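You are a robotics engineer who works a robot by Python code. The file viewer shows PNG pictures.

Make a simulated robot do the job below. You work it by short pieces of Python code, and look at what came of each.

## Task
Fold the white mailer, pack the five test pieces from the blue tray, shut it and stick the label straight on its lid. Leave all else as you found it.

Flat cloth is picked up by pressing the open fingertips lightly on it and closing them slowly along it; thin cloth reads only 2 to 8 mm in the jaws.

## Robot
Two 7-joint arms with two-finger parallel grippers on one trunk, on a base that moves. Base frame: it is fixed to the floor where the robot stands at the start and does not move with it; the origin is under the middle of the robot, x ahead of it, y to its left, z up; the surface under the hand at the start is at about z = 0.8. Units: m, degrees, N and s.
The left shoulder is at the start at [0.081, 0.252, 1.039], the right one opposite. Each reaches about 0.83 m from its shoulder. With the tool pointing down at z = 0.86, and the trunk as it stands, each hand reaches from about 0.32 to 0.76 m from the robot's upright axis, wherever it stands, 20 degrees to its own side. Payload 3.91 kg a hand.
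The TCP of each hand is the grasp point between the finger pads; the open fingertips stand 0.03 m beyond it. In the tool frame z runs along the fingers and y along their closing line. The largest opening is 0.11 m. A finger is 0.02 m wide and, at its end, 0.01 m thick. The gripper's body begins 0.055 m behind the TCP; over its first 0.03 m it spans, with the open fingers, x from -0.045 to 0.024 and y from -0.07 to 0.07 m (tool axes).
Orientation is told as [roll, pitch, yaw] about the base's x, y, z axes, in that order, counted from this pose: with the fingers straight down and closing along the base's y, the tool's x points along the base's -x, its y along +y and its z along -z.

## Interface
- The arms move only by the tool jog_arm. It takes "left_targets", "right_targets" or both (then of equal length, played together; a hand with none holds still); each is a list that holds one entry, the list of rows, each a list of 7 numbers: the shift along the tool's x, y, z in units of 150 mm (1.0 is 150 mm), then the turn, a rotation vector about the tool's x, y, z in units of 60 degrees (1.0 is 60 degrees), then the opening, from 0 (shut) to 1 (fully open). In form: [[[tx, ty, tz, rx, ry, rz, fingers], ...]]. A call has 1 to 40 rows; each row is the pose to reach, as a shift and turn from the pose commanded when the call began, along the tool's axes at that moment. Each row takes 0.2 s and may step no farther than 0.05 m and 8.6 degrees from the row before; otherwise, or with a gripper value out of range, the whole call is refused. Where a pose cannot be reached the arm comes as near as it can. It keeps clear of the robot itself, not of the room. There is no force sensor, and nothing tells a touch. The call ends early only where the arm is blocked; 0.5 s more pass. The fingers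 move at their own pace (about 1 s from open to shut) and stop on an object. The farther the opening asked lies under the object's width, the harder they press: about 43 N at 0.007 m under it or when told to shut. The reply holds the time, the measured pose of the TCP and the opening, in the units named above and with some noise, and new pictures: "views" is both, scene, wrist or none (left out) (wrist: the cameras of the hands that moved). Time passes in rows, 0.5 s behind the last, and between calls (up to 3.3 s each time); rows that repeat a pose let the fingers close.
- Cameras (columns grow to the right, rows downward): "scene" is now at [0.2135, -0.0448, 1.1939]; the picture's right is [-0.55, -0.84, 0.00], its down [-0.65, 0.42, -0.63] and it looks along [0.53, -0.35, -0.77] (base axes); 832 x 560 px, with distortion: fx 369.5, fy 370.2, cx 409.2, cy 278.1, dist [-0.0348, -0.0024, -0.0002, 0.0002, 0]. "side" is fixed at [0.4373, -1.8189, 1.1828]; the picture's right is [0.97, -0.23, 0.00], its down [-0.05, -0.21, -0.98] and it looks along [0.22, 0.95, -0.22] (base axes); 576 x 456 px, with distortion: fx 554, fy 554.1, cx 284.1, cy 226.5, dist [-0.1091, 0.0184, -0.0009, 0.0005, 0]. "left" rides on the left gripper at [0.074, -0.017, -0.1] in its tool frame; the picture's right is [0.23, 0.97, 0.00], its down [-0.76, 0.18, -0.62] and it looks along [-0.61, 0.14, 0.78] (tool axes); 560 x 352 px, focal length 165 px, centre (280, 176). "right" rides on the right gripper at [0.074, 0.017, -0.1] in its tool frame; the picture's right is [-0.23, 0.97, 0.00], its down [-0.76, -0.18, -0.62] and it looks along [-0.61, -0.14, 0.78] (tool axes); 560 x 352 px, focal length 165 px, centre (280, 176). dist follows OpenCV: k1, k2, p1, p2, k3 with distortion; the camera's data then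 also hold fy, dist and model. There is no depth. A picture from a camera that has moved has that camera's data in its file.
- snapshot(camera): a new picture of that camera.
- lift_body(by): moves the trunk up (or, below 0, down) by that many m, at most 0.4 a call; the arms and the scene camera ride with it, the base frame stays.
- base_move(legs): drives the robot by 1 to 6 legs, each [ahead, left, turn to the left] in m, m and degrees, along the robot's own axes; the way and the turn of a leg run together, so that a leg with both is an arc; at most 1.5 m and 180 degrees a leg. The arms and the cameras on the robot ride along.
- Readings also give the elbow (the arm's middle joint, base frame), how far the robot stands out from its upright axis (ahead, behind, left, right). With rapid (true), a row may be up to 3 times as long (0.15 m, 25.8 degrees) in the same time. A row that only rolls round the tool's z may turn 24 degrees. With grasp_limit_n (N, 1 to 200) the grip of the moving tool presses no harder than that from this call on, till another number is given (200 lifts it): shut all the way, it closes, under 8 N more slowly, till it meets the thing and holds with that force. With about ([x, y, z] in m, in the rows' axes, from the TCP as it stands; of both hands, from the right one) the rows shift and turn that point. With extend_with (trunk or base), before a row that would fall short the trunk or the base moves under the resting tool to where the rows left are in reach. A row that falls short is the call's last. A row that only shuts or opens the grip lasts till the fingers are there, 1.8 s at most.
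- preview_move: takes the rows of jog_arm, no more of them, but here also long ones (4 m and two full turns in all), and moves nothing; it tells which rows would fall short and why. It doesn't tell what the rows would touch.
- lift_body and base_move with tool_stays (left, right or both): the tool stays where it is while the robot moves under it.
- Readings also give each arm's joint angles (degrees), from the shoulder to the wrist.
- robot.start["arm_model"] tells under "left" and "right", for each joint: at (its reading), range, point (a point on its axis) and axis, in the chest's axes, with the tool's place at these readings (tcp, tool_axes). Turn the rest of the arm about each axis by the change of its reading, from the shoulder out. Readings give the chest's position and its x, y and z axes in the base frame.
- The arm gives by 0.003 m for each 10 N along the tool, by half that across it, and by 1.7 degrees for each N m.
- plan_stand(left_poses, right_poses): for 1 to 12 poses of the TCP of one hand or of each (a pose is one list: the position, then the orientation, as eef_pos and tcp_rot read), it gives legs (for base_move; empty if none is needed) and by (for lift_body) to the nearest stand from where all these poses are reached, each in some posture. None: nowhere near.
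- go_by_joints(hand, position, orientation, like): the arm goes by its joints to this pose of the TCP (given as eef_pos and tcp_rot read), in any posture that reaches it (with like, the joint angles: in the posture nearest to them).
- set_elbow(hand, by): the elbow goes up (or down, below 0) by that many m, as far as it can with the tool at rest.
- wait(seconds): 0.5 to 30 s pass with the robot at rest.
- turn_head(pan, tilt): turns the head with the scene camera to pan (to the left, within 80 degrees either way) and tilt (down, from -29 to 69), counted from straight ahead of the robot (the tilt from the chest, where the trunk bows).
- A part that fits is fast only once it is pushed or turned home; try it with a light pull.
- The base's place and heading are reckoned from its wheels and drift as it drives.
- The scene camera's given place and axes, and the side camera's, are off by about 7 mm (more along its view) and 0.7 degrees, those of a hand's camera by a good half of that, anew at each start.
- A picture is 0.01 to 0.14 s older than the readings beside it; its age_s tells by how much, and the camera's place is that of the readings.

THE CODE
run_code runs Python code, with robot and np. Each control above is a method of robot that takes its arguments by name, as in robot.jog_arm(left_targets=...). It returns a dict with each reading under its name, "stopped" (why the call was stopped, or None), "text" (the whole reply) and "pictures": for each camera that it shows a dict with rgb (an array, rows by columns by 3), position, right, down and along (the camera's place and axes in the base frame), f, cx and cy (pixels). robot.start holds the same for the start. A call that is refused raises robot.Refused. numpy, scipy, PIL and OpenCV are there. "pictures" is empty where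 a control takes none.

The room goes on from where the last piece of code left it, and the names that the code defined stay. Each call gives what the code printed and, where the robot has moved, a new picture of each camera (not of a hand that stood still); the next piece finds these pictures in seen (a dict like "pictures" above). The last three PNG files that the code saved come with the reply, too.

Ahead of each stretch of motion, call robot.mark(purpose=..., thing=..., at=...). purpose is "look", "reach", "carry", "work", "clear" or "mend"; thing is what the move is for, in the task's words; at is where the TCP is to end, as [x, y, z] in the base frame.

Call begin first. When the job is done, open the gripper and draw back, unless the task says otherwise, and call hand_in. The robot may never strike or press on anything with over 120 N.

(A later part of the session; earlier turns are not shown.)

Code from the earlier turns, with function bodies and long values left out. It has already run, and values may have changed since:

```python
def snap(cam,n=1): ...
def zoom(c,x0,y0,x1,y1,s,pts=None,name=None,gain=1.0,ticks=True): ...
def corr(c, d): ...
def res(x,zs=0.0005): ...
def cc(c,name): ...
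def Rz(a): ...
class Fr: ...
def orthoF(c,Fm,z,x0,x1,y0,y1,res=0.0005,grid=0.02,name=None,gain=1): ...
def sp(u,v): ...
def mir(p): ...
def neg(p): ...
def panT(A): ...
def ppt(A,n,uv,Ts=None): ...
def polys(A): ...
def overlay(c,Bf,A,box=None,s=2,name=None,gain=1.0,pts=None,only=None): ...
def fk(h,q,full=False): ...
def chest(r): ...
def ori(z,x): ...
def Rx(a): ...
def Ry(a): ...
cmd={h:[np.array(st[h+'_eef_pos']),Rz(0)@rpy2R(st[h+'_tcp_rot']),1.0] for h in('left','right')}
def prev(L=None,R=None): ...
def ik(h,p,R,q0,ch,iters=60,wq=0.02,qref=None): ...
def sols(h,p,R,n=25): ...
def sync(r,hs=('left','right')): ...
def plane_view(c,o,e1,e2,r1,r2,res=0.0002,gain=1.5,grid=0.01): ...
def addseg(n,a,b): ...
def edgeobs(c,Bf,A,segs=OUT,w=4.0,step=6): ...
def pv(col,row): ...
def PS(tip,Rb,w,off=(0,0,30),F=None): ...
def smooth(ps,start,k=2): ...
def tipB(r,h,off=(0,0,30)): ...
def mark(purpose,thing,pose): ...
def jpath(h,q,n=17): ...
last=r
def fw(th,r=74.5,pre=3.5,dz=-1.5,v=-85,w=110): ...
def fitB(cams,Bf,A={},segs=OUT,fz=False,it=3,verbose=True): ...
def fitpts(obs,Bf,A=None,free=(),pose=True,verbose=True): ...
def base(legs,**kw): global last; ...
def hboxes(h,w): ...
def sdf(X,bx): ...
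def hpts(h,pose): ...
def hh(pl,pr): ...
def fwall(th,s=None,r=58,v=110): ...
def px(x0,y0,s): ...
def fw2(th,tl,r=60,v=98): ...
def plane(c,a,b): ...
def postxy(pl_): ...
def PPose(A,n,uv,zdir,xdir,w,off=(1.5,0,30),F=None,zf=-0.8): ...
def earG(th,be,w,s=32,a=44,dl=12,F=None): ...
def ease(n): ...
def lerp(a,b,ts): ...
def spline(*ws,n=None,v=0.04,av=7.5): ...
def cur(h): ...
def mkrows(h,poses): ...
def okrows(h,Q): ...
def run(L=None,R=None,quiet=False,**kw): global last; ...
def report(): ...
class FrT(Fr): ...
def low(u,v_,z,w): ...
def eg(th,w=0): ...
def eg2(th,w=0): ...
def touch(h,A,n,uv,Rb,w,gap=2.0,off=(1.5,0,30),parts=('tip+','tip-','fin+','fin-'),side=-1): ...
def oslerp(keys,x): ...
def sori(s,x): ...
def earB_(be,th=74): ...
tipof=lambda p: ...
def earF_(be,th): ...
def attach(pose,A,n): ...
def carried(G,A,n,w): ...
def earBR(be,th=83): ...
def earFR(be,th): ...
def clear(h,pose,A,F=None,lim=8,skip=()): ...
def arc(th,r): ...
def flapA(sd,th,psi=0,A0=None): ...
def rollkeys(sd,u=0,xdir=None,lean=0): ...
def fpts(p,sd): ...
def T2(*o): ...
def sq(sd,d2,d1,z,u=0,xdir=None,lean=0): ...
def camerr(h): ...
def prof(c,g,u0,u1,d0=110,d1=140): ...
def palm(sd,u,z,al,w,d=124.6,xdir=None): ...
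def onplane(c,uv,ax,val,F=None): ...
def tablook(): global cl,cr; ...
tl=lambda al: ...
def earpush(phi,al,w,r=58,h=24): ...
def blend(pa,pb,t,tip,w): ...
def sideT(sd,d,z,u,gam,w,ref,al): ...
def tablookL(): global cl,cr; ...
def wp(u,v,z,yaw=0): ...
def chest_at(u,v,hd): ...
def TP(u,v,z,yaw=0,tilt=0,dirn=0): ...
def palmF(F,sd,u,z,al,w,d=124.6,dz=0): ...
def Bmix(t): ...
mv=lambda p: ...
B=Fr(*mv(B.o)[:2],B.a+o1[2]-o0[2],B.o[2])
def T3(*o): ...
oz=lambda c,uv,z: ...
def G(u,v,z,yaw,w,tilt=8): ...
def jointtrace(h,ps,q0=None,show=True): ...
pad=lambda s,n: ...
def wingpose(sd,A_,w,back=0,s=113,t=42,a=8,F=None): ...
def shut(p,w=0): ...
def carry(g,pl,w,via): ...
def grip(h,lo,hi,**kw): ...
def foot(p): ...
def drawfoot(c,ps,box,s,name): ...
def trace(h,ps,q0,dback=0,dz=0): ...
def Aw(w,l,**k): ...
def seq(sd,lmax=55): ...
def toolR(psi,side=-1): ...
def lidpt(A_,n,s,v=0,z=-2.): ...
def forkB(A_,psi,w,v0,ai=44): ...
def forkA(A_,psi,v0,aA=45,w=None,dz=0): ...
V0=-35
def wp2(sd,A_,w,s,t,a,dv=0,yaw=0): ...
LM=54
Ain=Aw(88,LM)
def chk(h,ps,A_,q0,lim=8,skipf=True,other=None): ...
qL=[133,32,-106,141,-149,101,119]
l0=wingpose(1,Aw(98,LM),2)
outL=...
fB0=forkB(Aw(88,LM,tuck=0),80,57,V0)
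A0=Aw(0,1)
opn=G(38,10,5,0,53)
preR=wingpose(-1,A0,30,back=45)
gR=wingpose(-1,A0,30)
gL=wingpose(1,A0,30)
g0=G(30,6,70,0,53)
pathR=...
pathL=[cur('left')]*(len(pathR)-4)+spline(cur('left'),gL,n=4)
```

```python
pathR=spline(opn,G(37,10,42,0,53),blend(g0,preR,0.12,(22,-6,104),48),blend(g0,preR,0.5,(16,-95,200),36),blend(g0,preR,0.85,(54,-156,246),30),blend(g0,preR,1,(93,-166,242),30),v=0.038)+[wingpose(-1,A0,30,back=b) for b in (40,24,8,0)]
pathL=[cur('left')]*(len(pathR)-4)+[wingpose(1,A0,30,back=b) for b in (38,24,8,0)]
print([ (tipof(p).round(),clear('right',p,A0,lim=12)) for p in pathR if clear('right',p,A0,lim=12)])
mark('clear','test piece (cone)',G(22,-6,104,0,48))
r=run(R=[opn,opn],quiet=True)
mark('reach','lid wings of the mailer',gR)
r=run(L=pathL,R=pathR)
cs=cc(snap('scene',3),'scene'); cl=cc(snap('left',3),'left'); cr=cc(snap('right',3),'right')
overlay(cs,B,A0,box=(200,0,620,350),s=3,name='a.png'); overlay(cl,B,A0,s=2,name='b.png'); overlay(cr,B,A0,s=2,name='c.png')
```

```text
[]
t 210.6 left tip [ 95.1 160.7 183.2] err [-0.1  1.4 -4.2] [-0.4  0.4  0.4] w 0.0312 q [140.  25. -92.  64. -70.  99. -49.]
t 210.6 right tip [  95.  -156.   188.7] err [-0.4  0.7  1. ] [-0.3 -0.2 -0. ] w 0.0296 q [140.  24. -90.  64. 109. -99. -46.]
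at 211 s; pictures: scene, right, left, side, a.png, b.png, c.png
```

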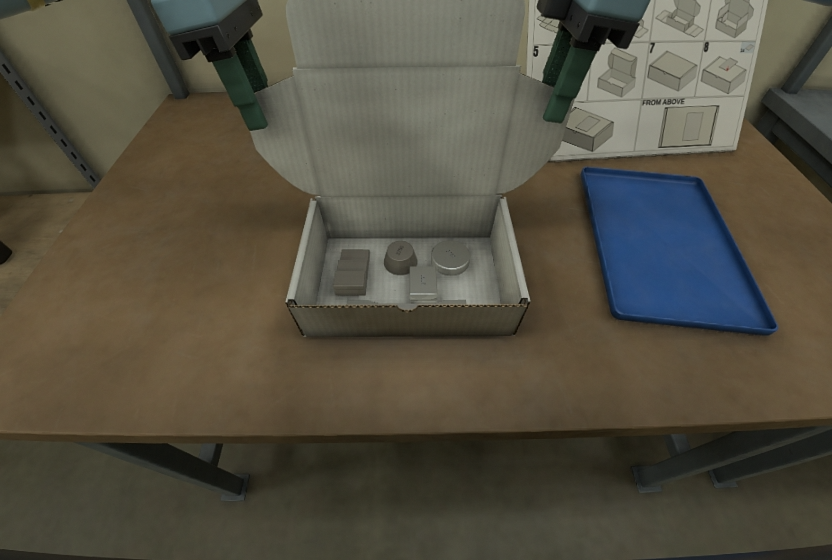

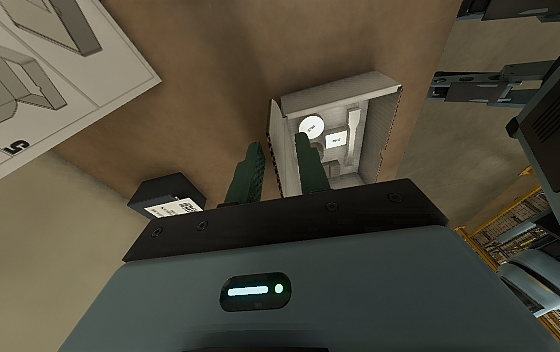

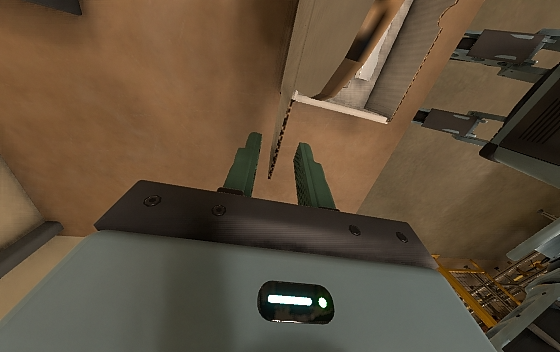

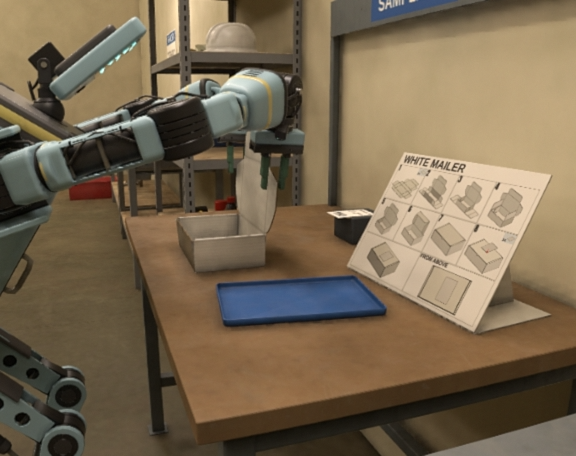

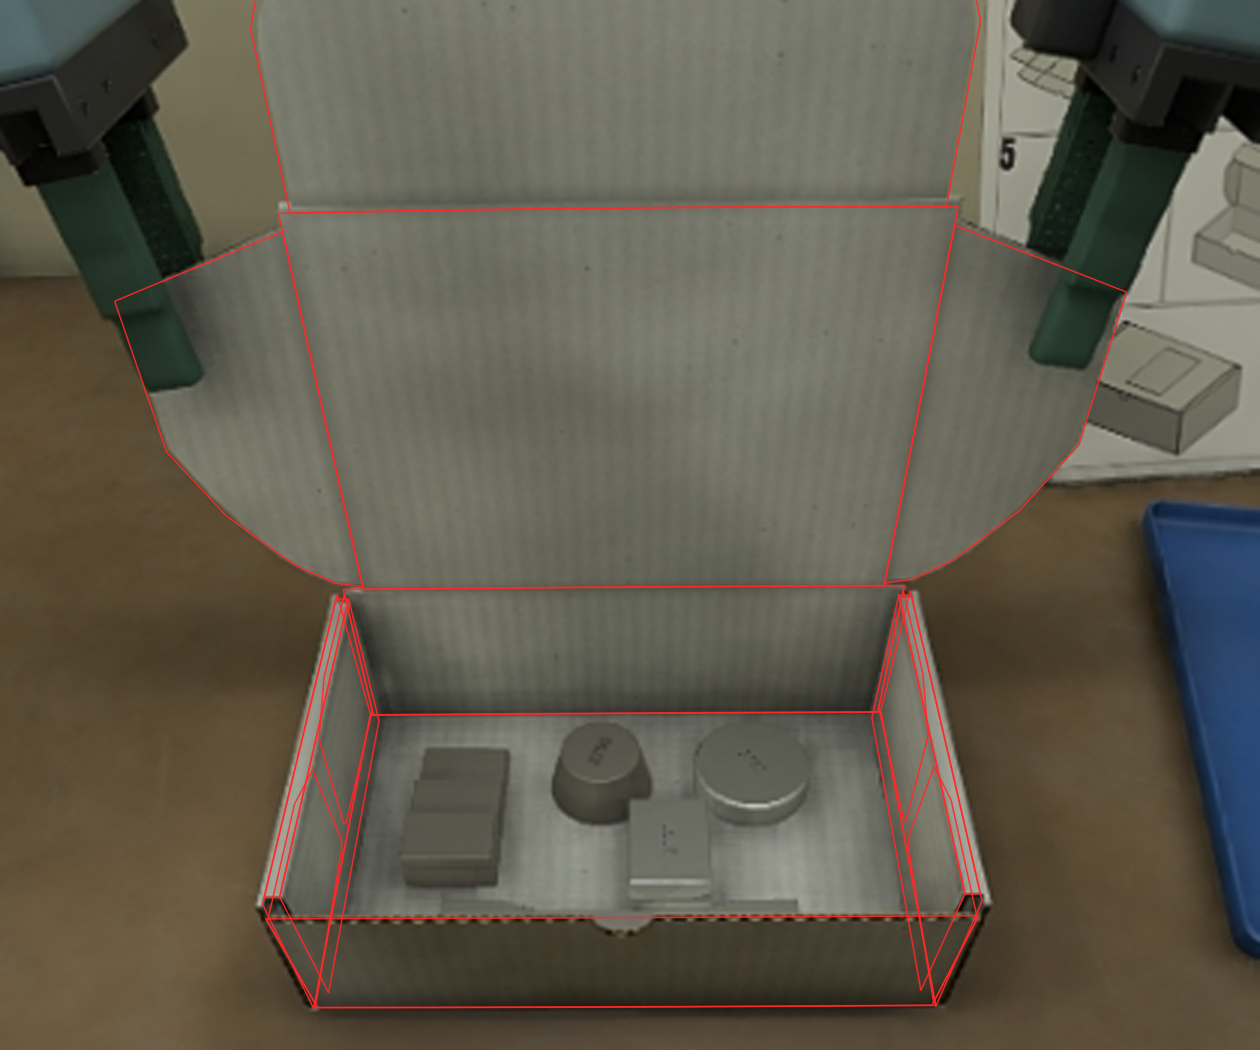

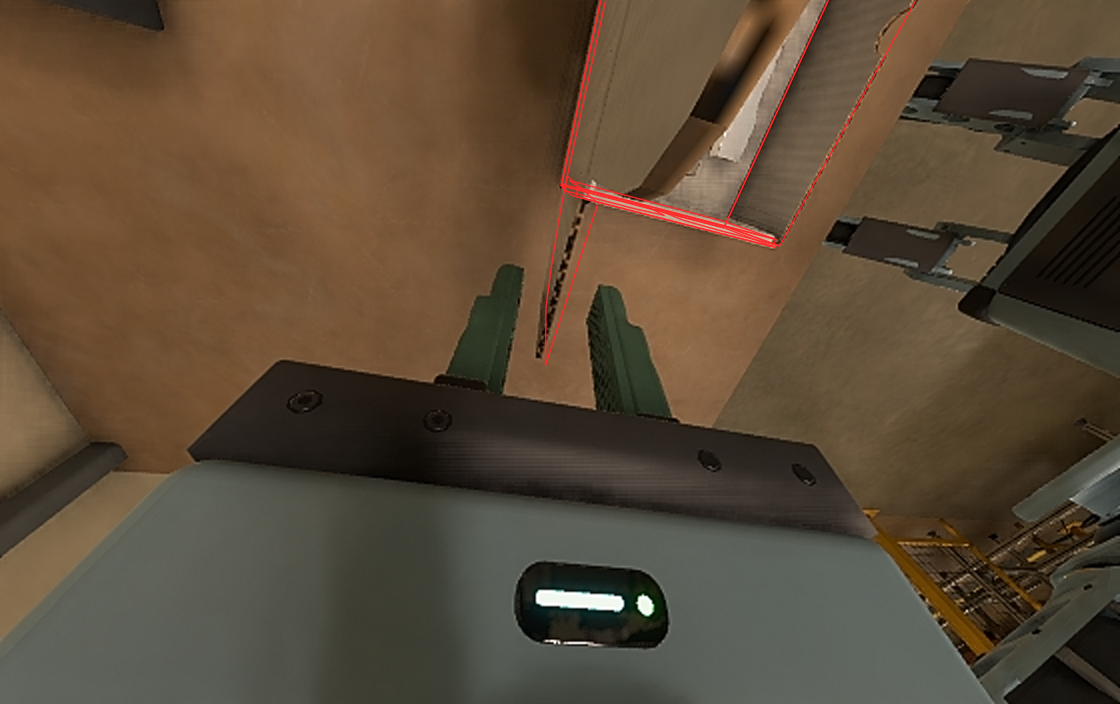

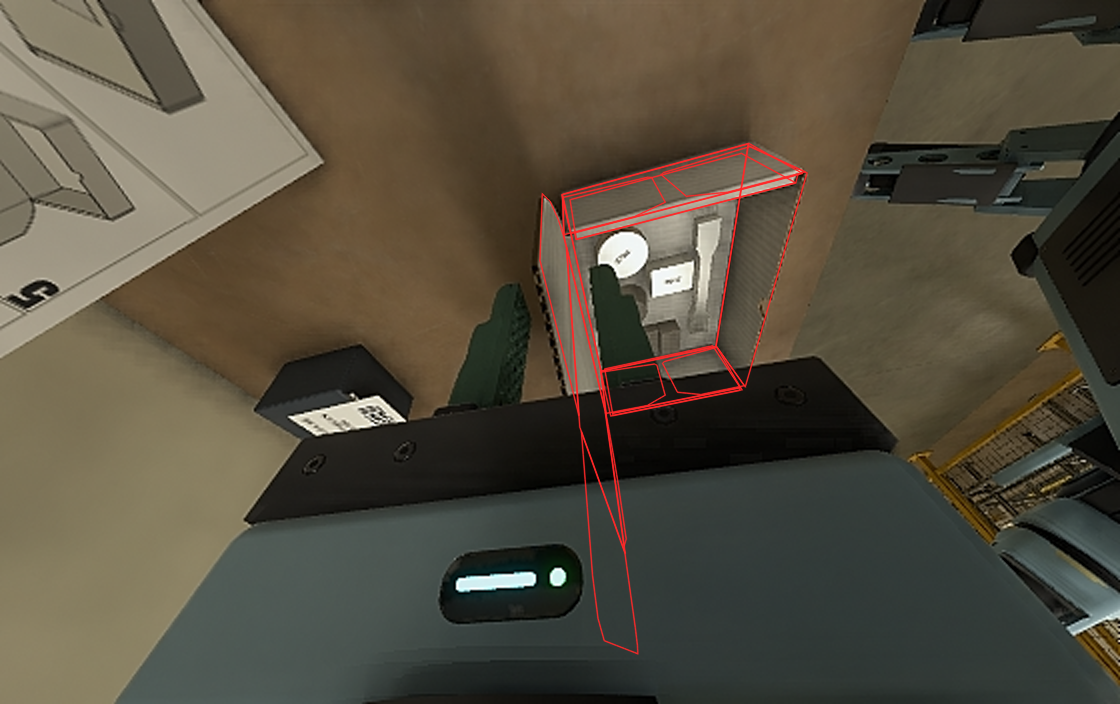

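```python
cmd['left'][0]=cmd['left'][0]+B.R@np.array([0.2,2.0,-3.4])/1000
ws=[4,10,17,24,31,38,45,52,59,66,73,80,87,93,98]
pL=[wingpose(1,Aw(w,1),0) for w in ws]; pR=[wingpose(-1,Aw(w,1),0) for w in ws]
print([clear('left',p,Aw(w,1),lim=8,skip=('wL',)) for p,w in zip(pL,ws)])
mark('work','lid wings of the mailer',pR[-1])
r=run(L=[wingpose(1,A0,0)],R=[wingpose(-1,A0,0)],grasp_limit_n=8)
if r['left_width']<0.005 and r['right_width']<0.005:
    r=run(L=pL,R=pR)
    A1=Aw(98,1)
    cs=cc(snap('scene',3),'scene'); cl=cc(snap('left',3),'left'); cr=cc(snap('right',3),'right')
    overlay(cs,B,A1,box=(200,0,620,350),s=3,name='a.png'); overlay(cl,B,A1,s=2,name='b.png'); overlay(cr,B,A1,s=2,name='c.png')
```

```text
[{}, {}, {}, {}, {}, {}, {}, {}, {}, {}, {}, {}, {}, {}, {}]
t 211.7 left tip [ 96.3 158.1 187.3] err [ 1.2 -1.1 -0.1] [-0.4  0.4  0.4] w 0.0166 q [140.  25. -92.  63. -70.  99. -49.]
t 211.7 right tip [  95.1 -156.1  188.7] err [-0.3  0.6  1. ] [-0.3 -0.2 -0. ] w 0.015 q [140.  24. -90.  64. 109. -99. -46.]
at 212 s; pictures: scene, right, left, side
```

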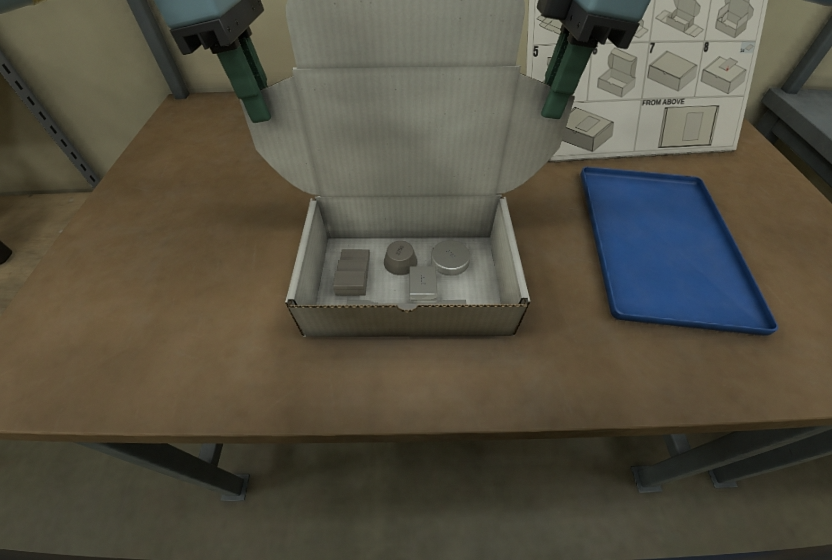

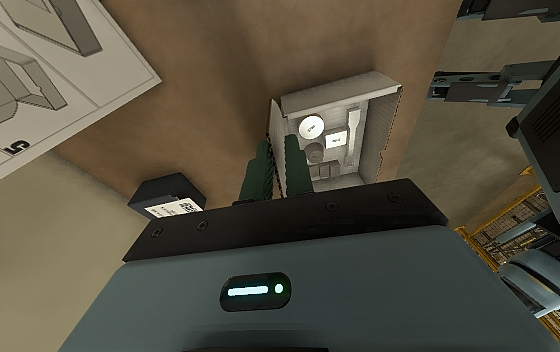

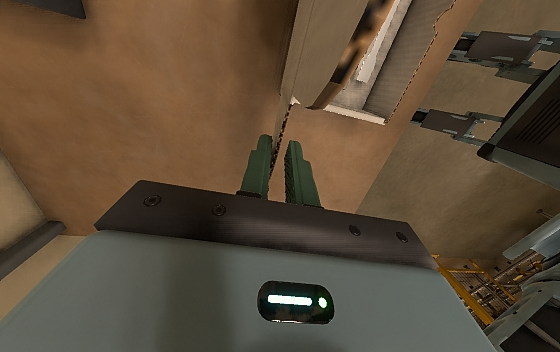

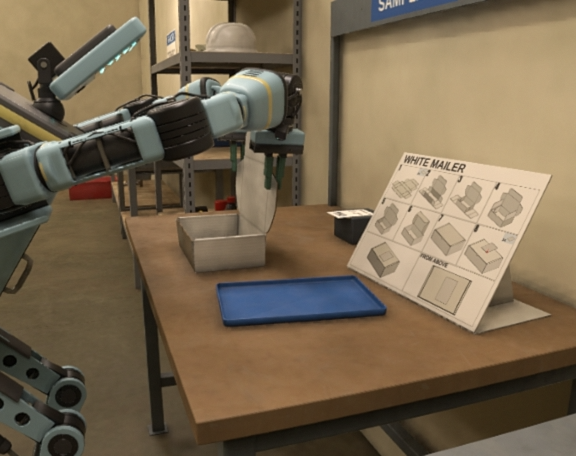

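```python
s_=robot.snapshot(camera='left'); print({k:s_[k] for k in s_ if 'width' in k or k=='t'})
lead=0 if max(s_.get('left_width',1),s_.get('right_width',1))<0.005 else 2
r=run(L=[cur('left')]*lead+pL,R=[cur('right')]*lead+pR)
A1=Aw(98,1)
cs=cc(snap('scene',3),'scene'); cl=cc(snap('left',3),'left'); cr=cc(snap('right',3),'right')
overlay(cs,B,A1,box=(200,0,620,350),s=3,name='a.png'); overlay(cl,B,A1,s=2,name='b.png'); overlay(cr,B,A1,s=2,name='c.png')
```

```text
{}
t 216.2 left tip [ 52.8 111.  190.3] err [1.9 0.1 0.4] [-0.2  0.5  0.3] w 0.0027 q [ 150.   23. -103.   82.  -69.   90.   64.]
t 216.2 right tip [  55.5 -110.6  189.6] err [ 1.   0.8 -0.7] [-0.1 -0.8 -0.6] w 0.0027 q [ 149.   22. -101.   81.  109.  -91.   67.]
at 216 s; pictures: scene, right, left, side, a.png, b.png, c.png
```

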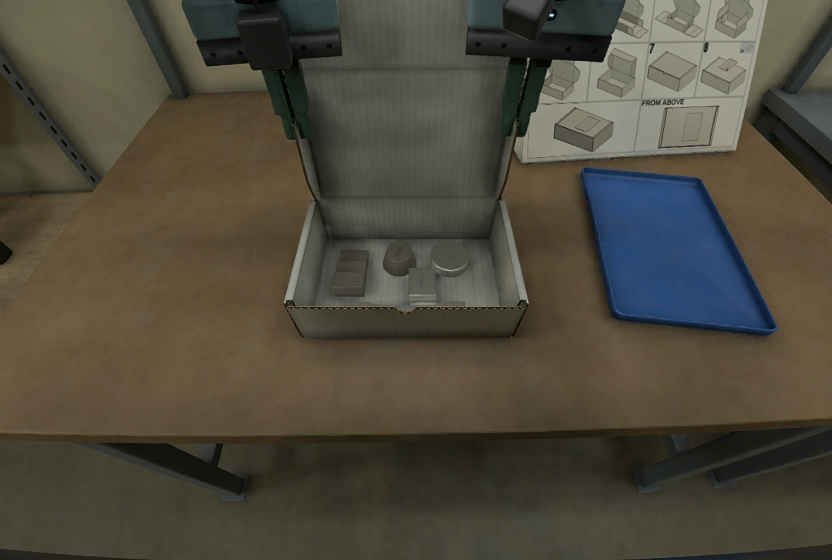

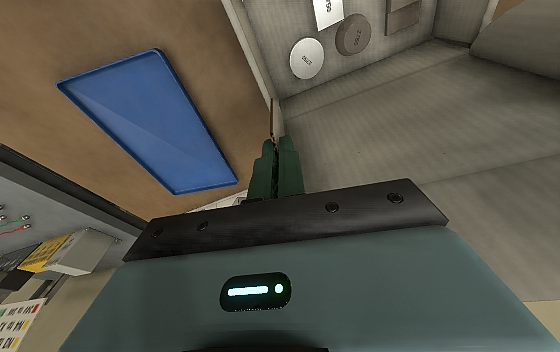

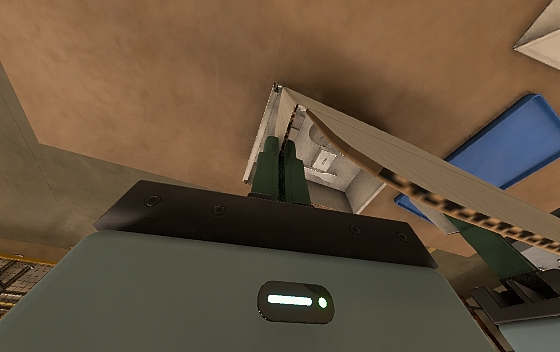

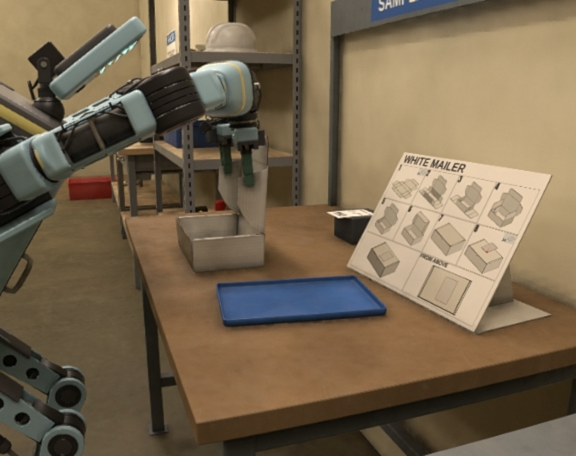

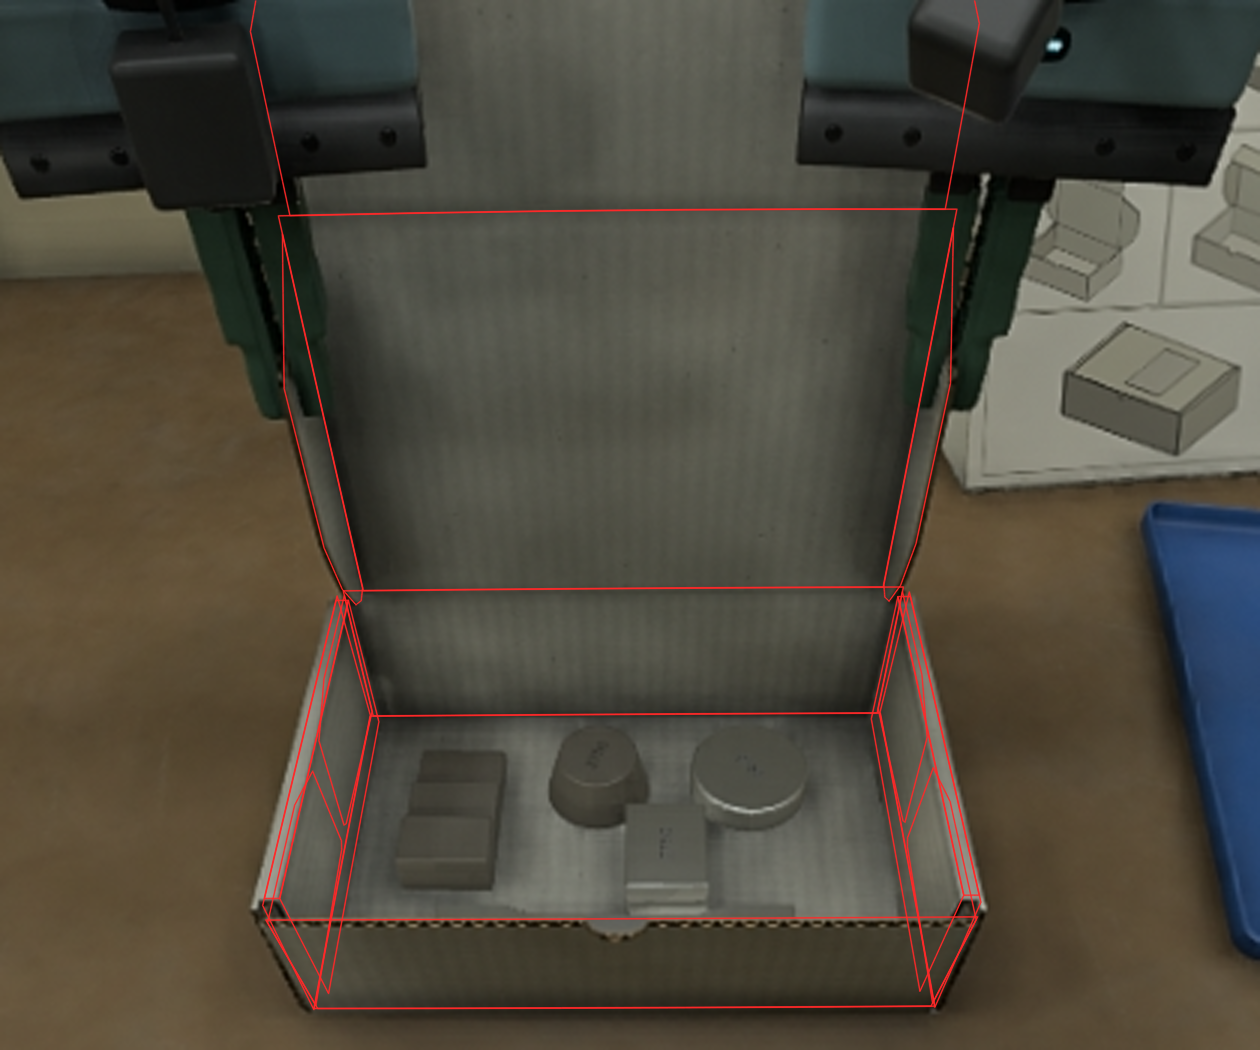

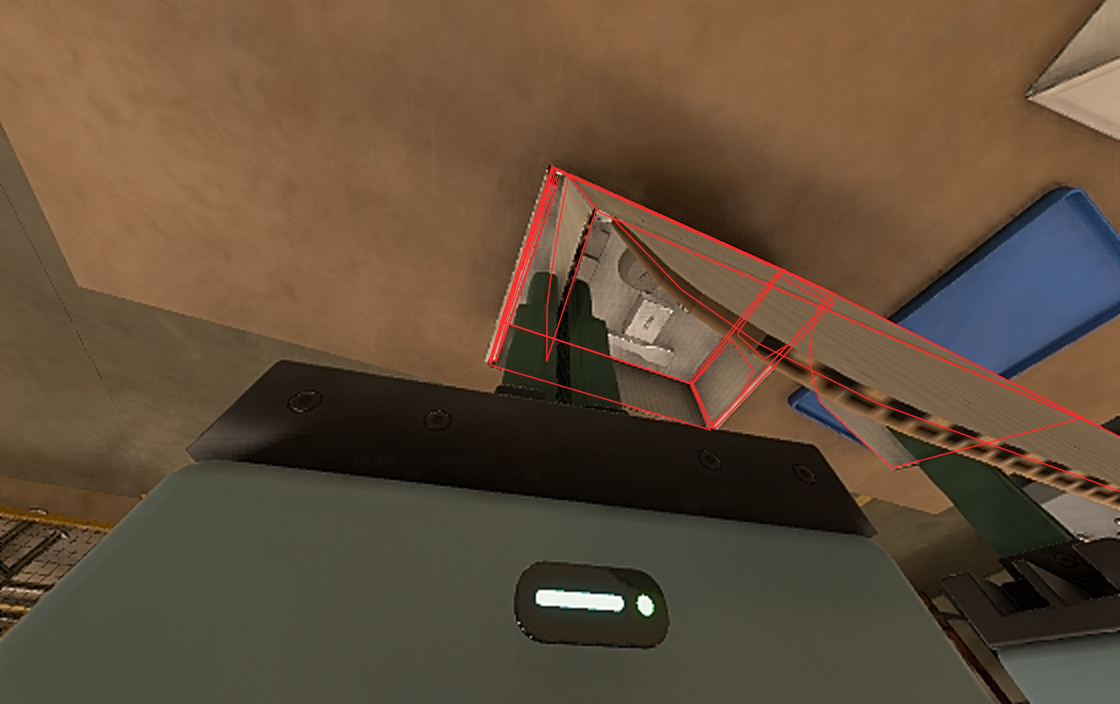

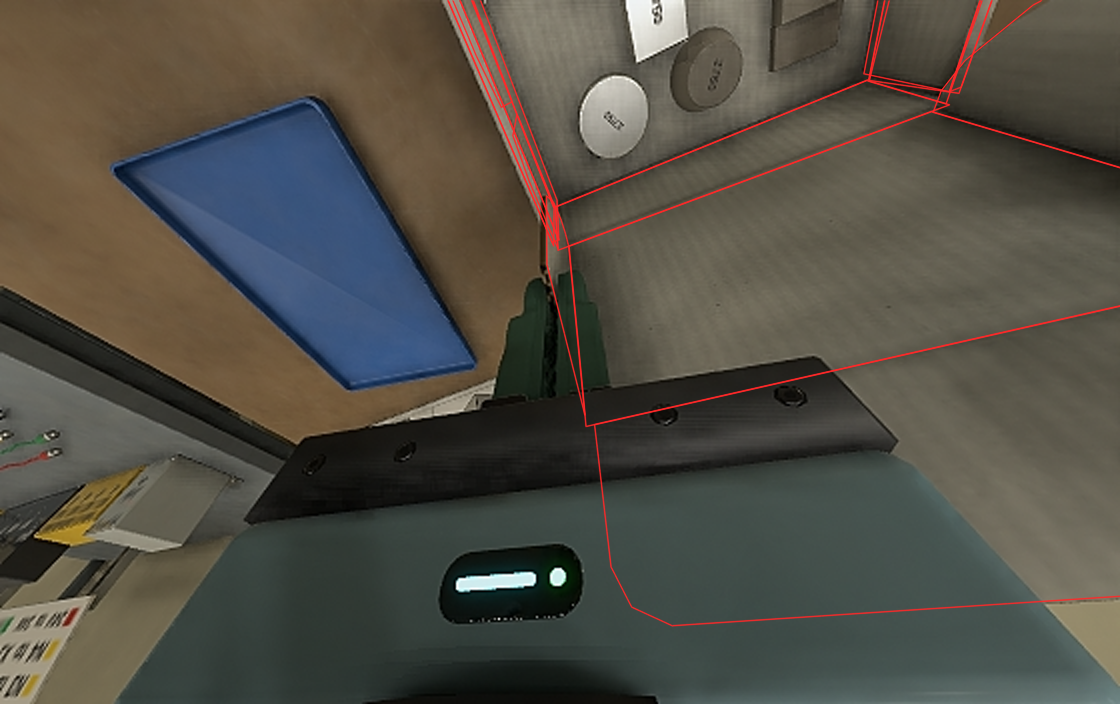

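```python
ls=[4,9,15,21,27,33,39,45,50,LM]
pL=[wingpose(1,Aw(98,l),0) for l in ls]; pR=[wingpose(-1,Aw(98,l),0) for l in ls]
print(prev(L=pL,R=pR))
mark('work','lid of the mailer',pR[-1])
r=run(L=pL,R=pR)
A1=Aw(98,LM)
cs=cc(snap('scene',3),'scene'); cl=cc(snap('left',3),'left'); cr=cc(snap('right',3),'right')
overlay(cs,B,A1,box=(200,50,620,400),s=3,name='a.png'); overlay(cl,B,A1,s=2,name='b.png'); overlay(cr,B,A1,s=2,name='c.png')
```

```text
every row is in reach
t 218.6 left tip [-25.4 110.5 118.2] err [ 1.2 -0.4  3.2] [-0.6  0.4  0.2] w 0.0027 q [ 146.   29. -114.  141. -139.   91.  127.]
t 218.6 right tip [ -23.9 -111.4  119.4] err [0.7 0.  1.3] [-0.1 -0.8 -0.2] w 0.0028 q [ 147.   26. -115.  140.   41.  -92.  129.]
at 219 s; pictures: scene, right, left, side, a.png, b.png, c.png
```

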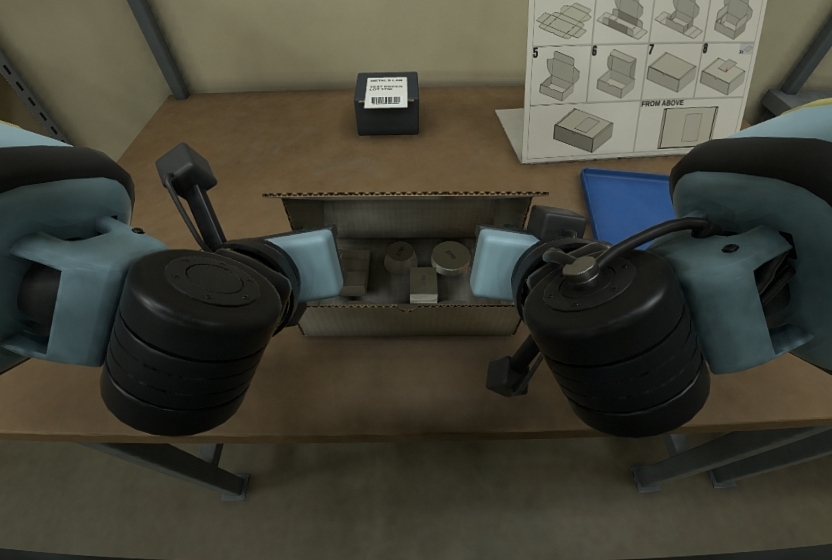

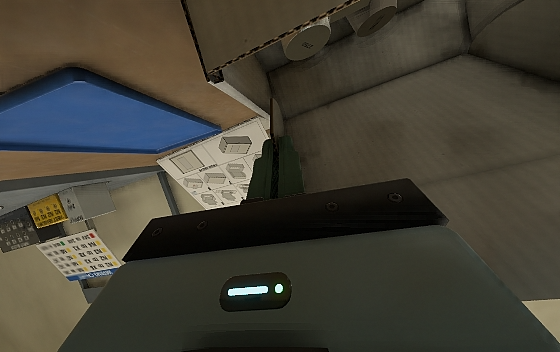

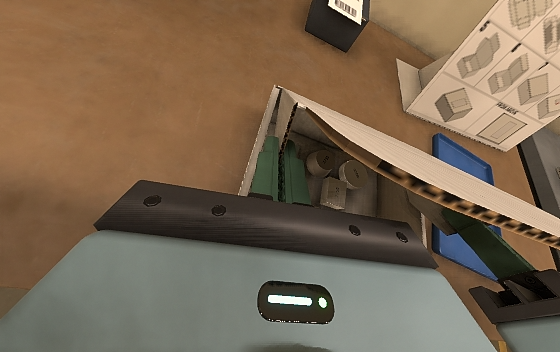

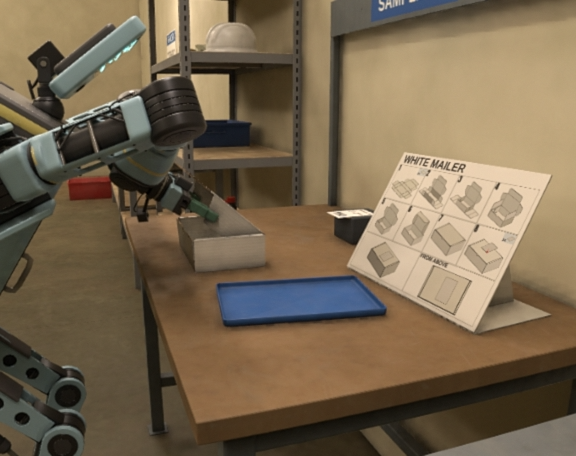

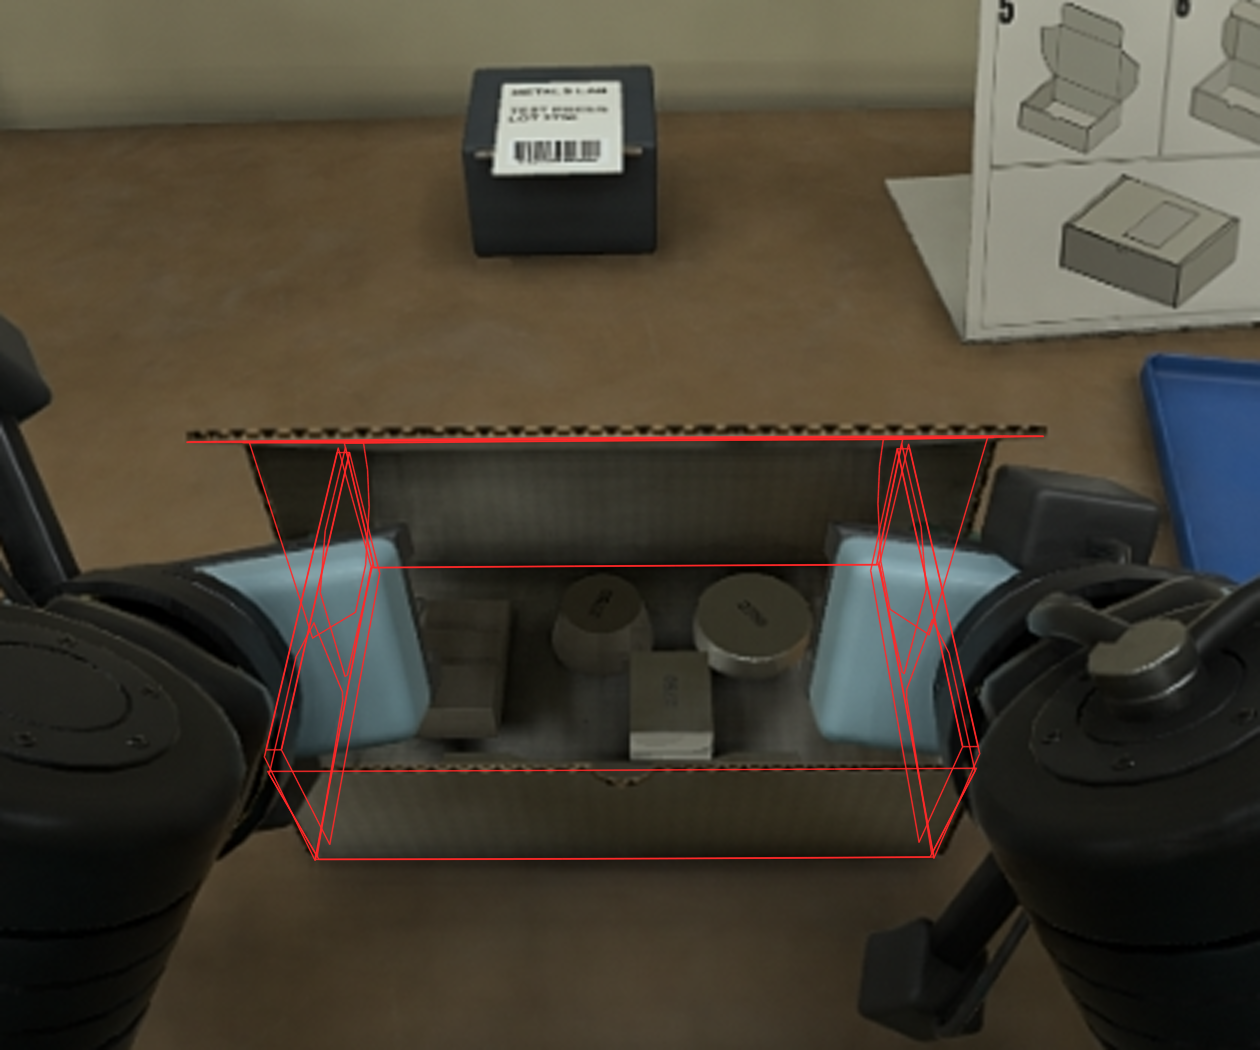

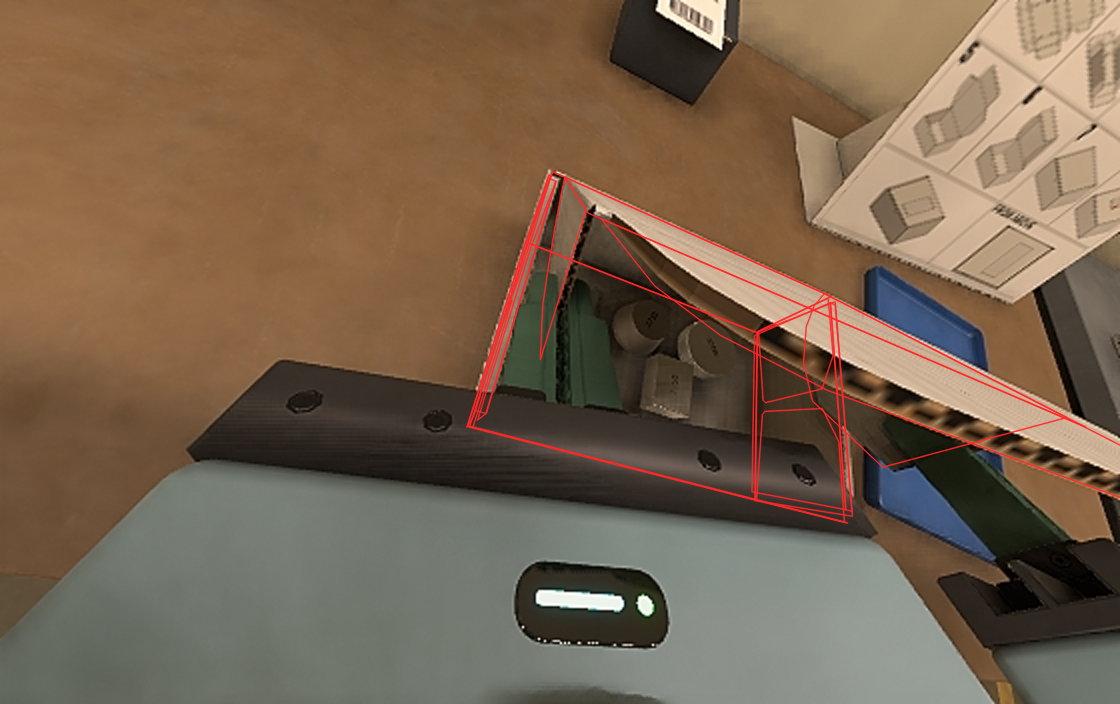

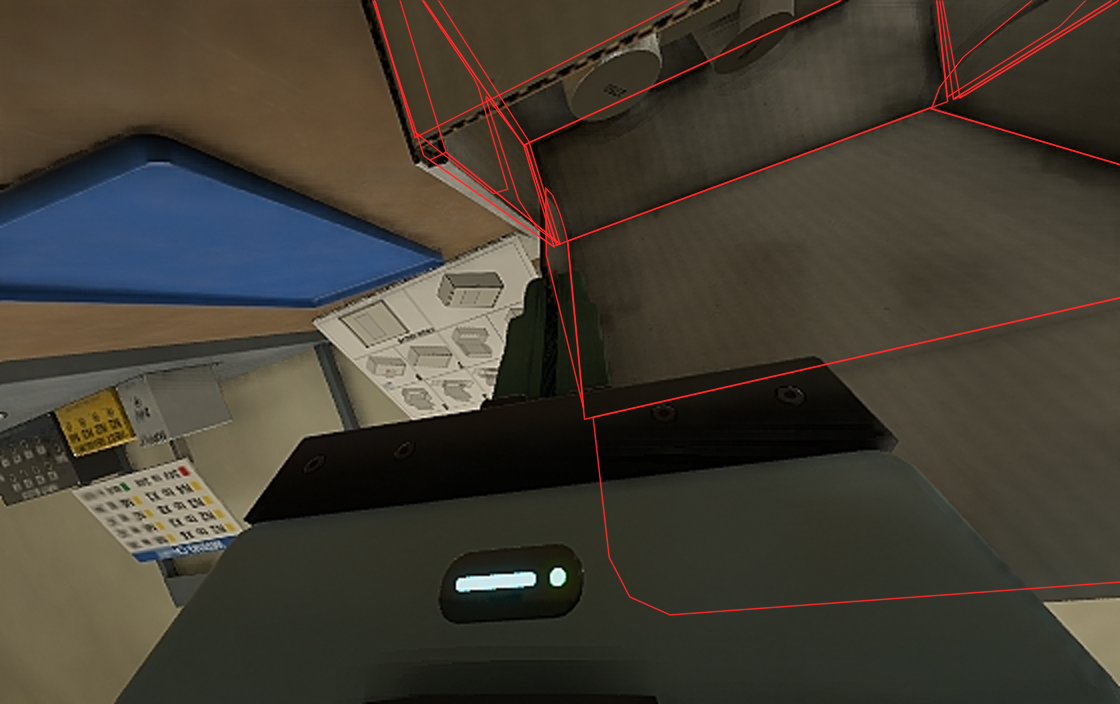

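```python
csL=cc(snap('scene',8),'scene'); clL=cc(snap('left',6),'left'); cdL=cc(snap('side',8),'side')
overlay(cdL,B,A1,box=(150,160,290,290),s=7,name='a.png')
zoom(csL,345,62,430,142,12,name='b.png')
zoom(clL,240,70,330,170,9,name='c.png',gain=1.3)
```

```text
at 219 s; pictures: a.png, b.png, c.png
```

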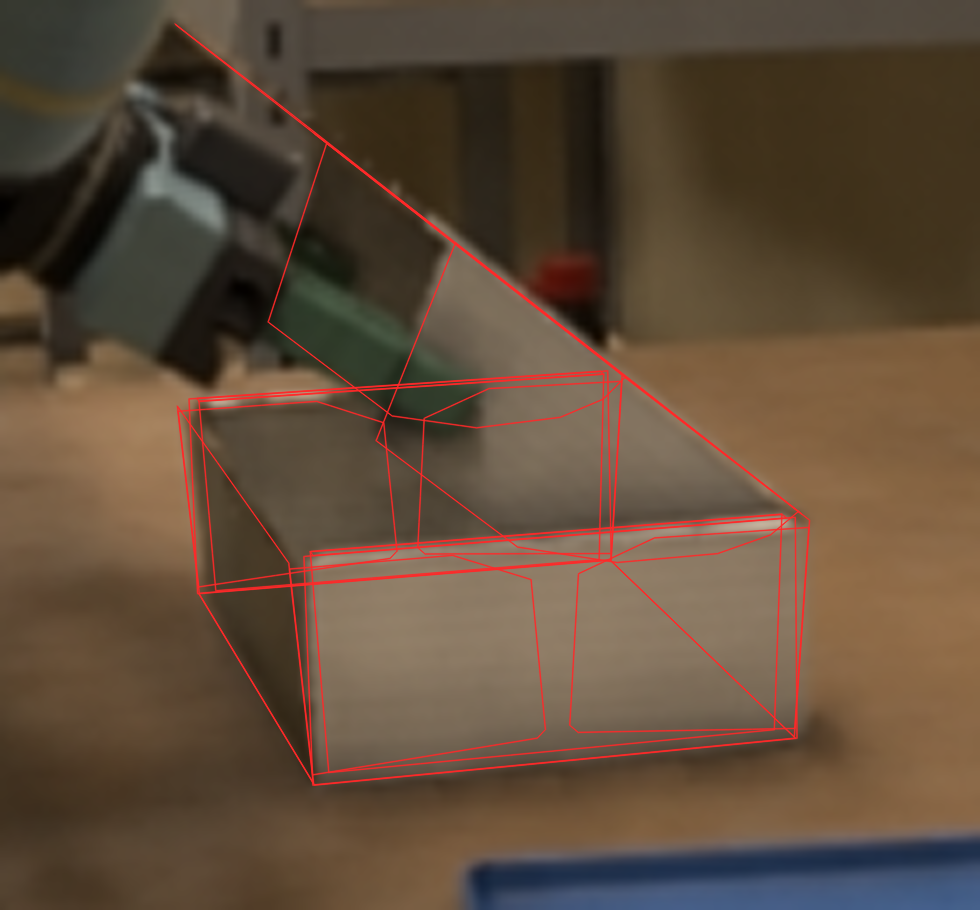

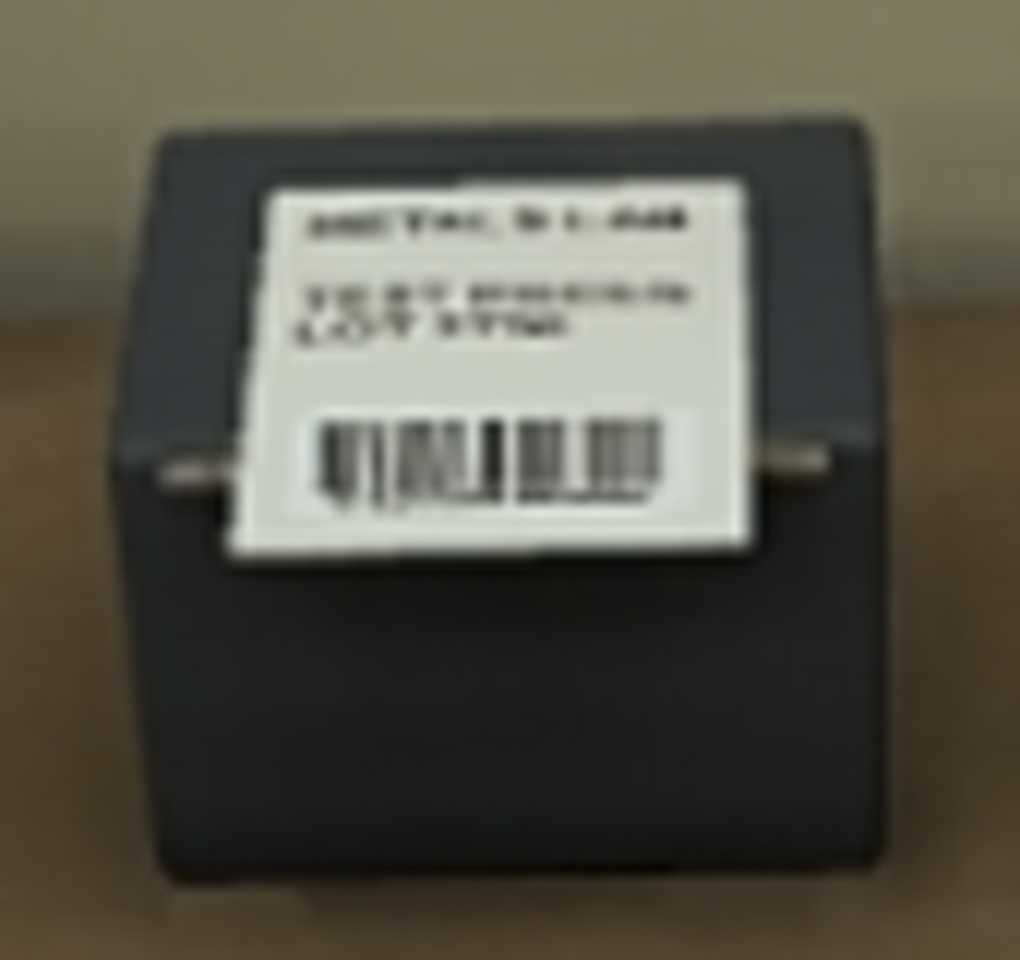

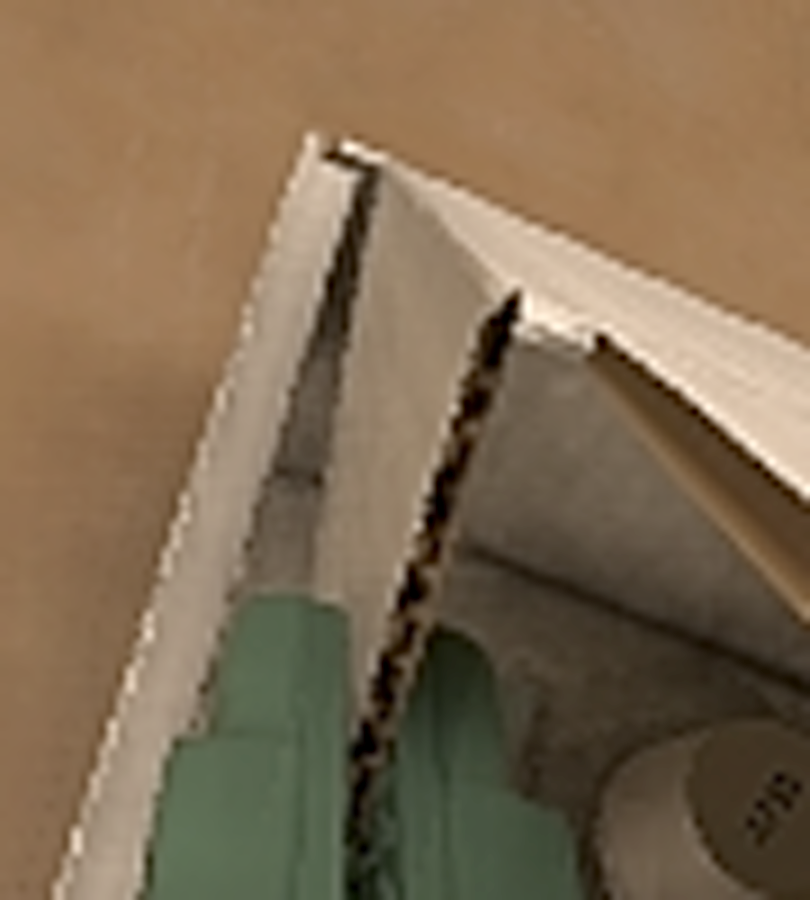

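```python
Ain=Aw(88,LM-0.5)
r0=cur('right'); l0=cur('left')
fB0=forkB(Aw(88,LM-0.5,tuck=0),80,57,V0)
k1=wp2(-1,Aw(92,LM),14,122,46,6); k2=wp2(-1,Aw(89,LM),16,145,56,-1); k3=wp2(-1,Aw(89,LM),18,152,56,-10,dv=40)
t_end=tipof(fB0)
k4=blend(k3,fB0,0.3,(-62,-176,175),30); k5=blend(k3,fB0,0.65,(-48,-140,238),48); k6=blend(k3,fB0,0.95,(t_end[0],V0-18,t_end[2]+24),57)
pathR=spline(r0,k1,k2,k3,v=0.016,av=5)+spline(k3,k4,k5,k6,blend(k3,fB0,1,(t_end[0],V0,t_end[2]+7),57),v=0.036)+[fB0]
chk('right',pathR,Ain,last['right_joint angles'],lim=12,other=l0)
print(len(pathR),prev(R=pathR))
```

```text
[ -31. -115.  119.] 12 [ 133.   32. -100.  141.   38. -100.  112.]  {'tuck/block': 9.7, 'wR/tip+': 8.4, 'wR/tip-': 1.8, 'wR/fin-': 9.7} 95.9
[ -44. -116.  123.] 15 [ 133.   32.  -97.  143.   43. -101.  109.]  {'tuck/block': 11.9, 'wR/tip+': 8.8, 'wR/tip-': 5.4} 99.6
[ -58. -117.  127.] 16 [ 135.   33.  -95.  143.   51. -100.  108.]  {'wR/tip+': 11.3, 'wR/tip-': 10.9} 101.4
[ -61. -128.  130.] 17 [136.  36. -93. 142.  57. -97. 104.]  {'tuck/block': 11.3, 'wR/tip+': 11.0} 111.9
[ -62. -143.  132.] 18 [136.  39. -91. 142.  61. -96. 101.]  {} 127.0
[ -63. -158.  132.] 18 [135.  43. -89. 143.  63. -95.  97.]  {} 142.3
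[ -64. -167.  142.] 21 [135.  46. -86. 142.  67. -93.  86.]  {} 157.1
[ -64. -172.  153.] 24 [135.  49. -83. 141.  72. -92.  76.]  {} 164.1
[ -63. -175.  164.] 27 [135.  50. -80. 139.  76. -92.  66.]  {} 169.1
[ -62. -176.  177.] 30 [136.  50. -78. 136.  81. -92.  56.]  {} 173.1
[ -60. -173.  192.] 34 [137.  49. -76. 132.  86. -93.  47.]  {} 175.5
[ -56. -165.  210.] 39 [139.  47. -76. 128.  90. -94.  38.]  {} 176.7
[ -53. -156.  226.] 43 [141.  44. -76. 123.  94. -95.  30.]  {} 176.9
[ -49. -144.  236.] 47 [143.  40. -76. 119.  97. -97.  23.]  {} 175.2
[ -46. -131.  240.] 50 [144.  37. -77. 115.  99. -97.  15.]  {} 165.3
[ -42. -111.  243.] 53 [145.  33. -79. 110. 101. -98.   9.]  {} 149.4
[-37. -86. 245.] 55 [146.  27. -80. 104. 102. -99.   2.]  {} 130.0
[-34. -59. 246.] 57 [147.  22. -82.  99. 103. -99.  -5.]  {} 109.8
[-33. -35. 229.] 57 [146.  17. -84.  95. 103. -99.  -9.]  {'tuck/tip+': 7.4} 85.6
[-33. -34. 222.] 57 [145.  17. -84.  96. 103. -98.  -9.]  {'tuck/tip+': 2.2} 82.0
20 every row is in reach
at 219 s; pictures: scene, side
```

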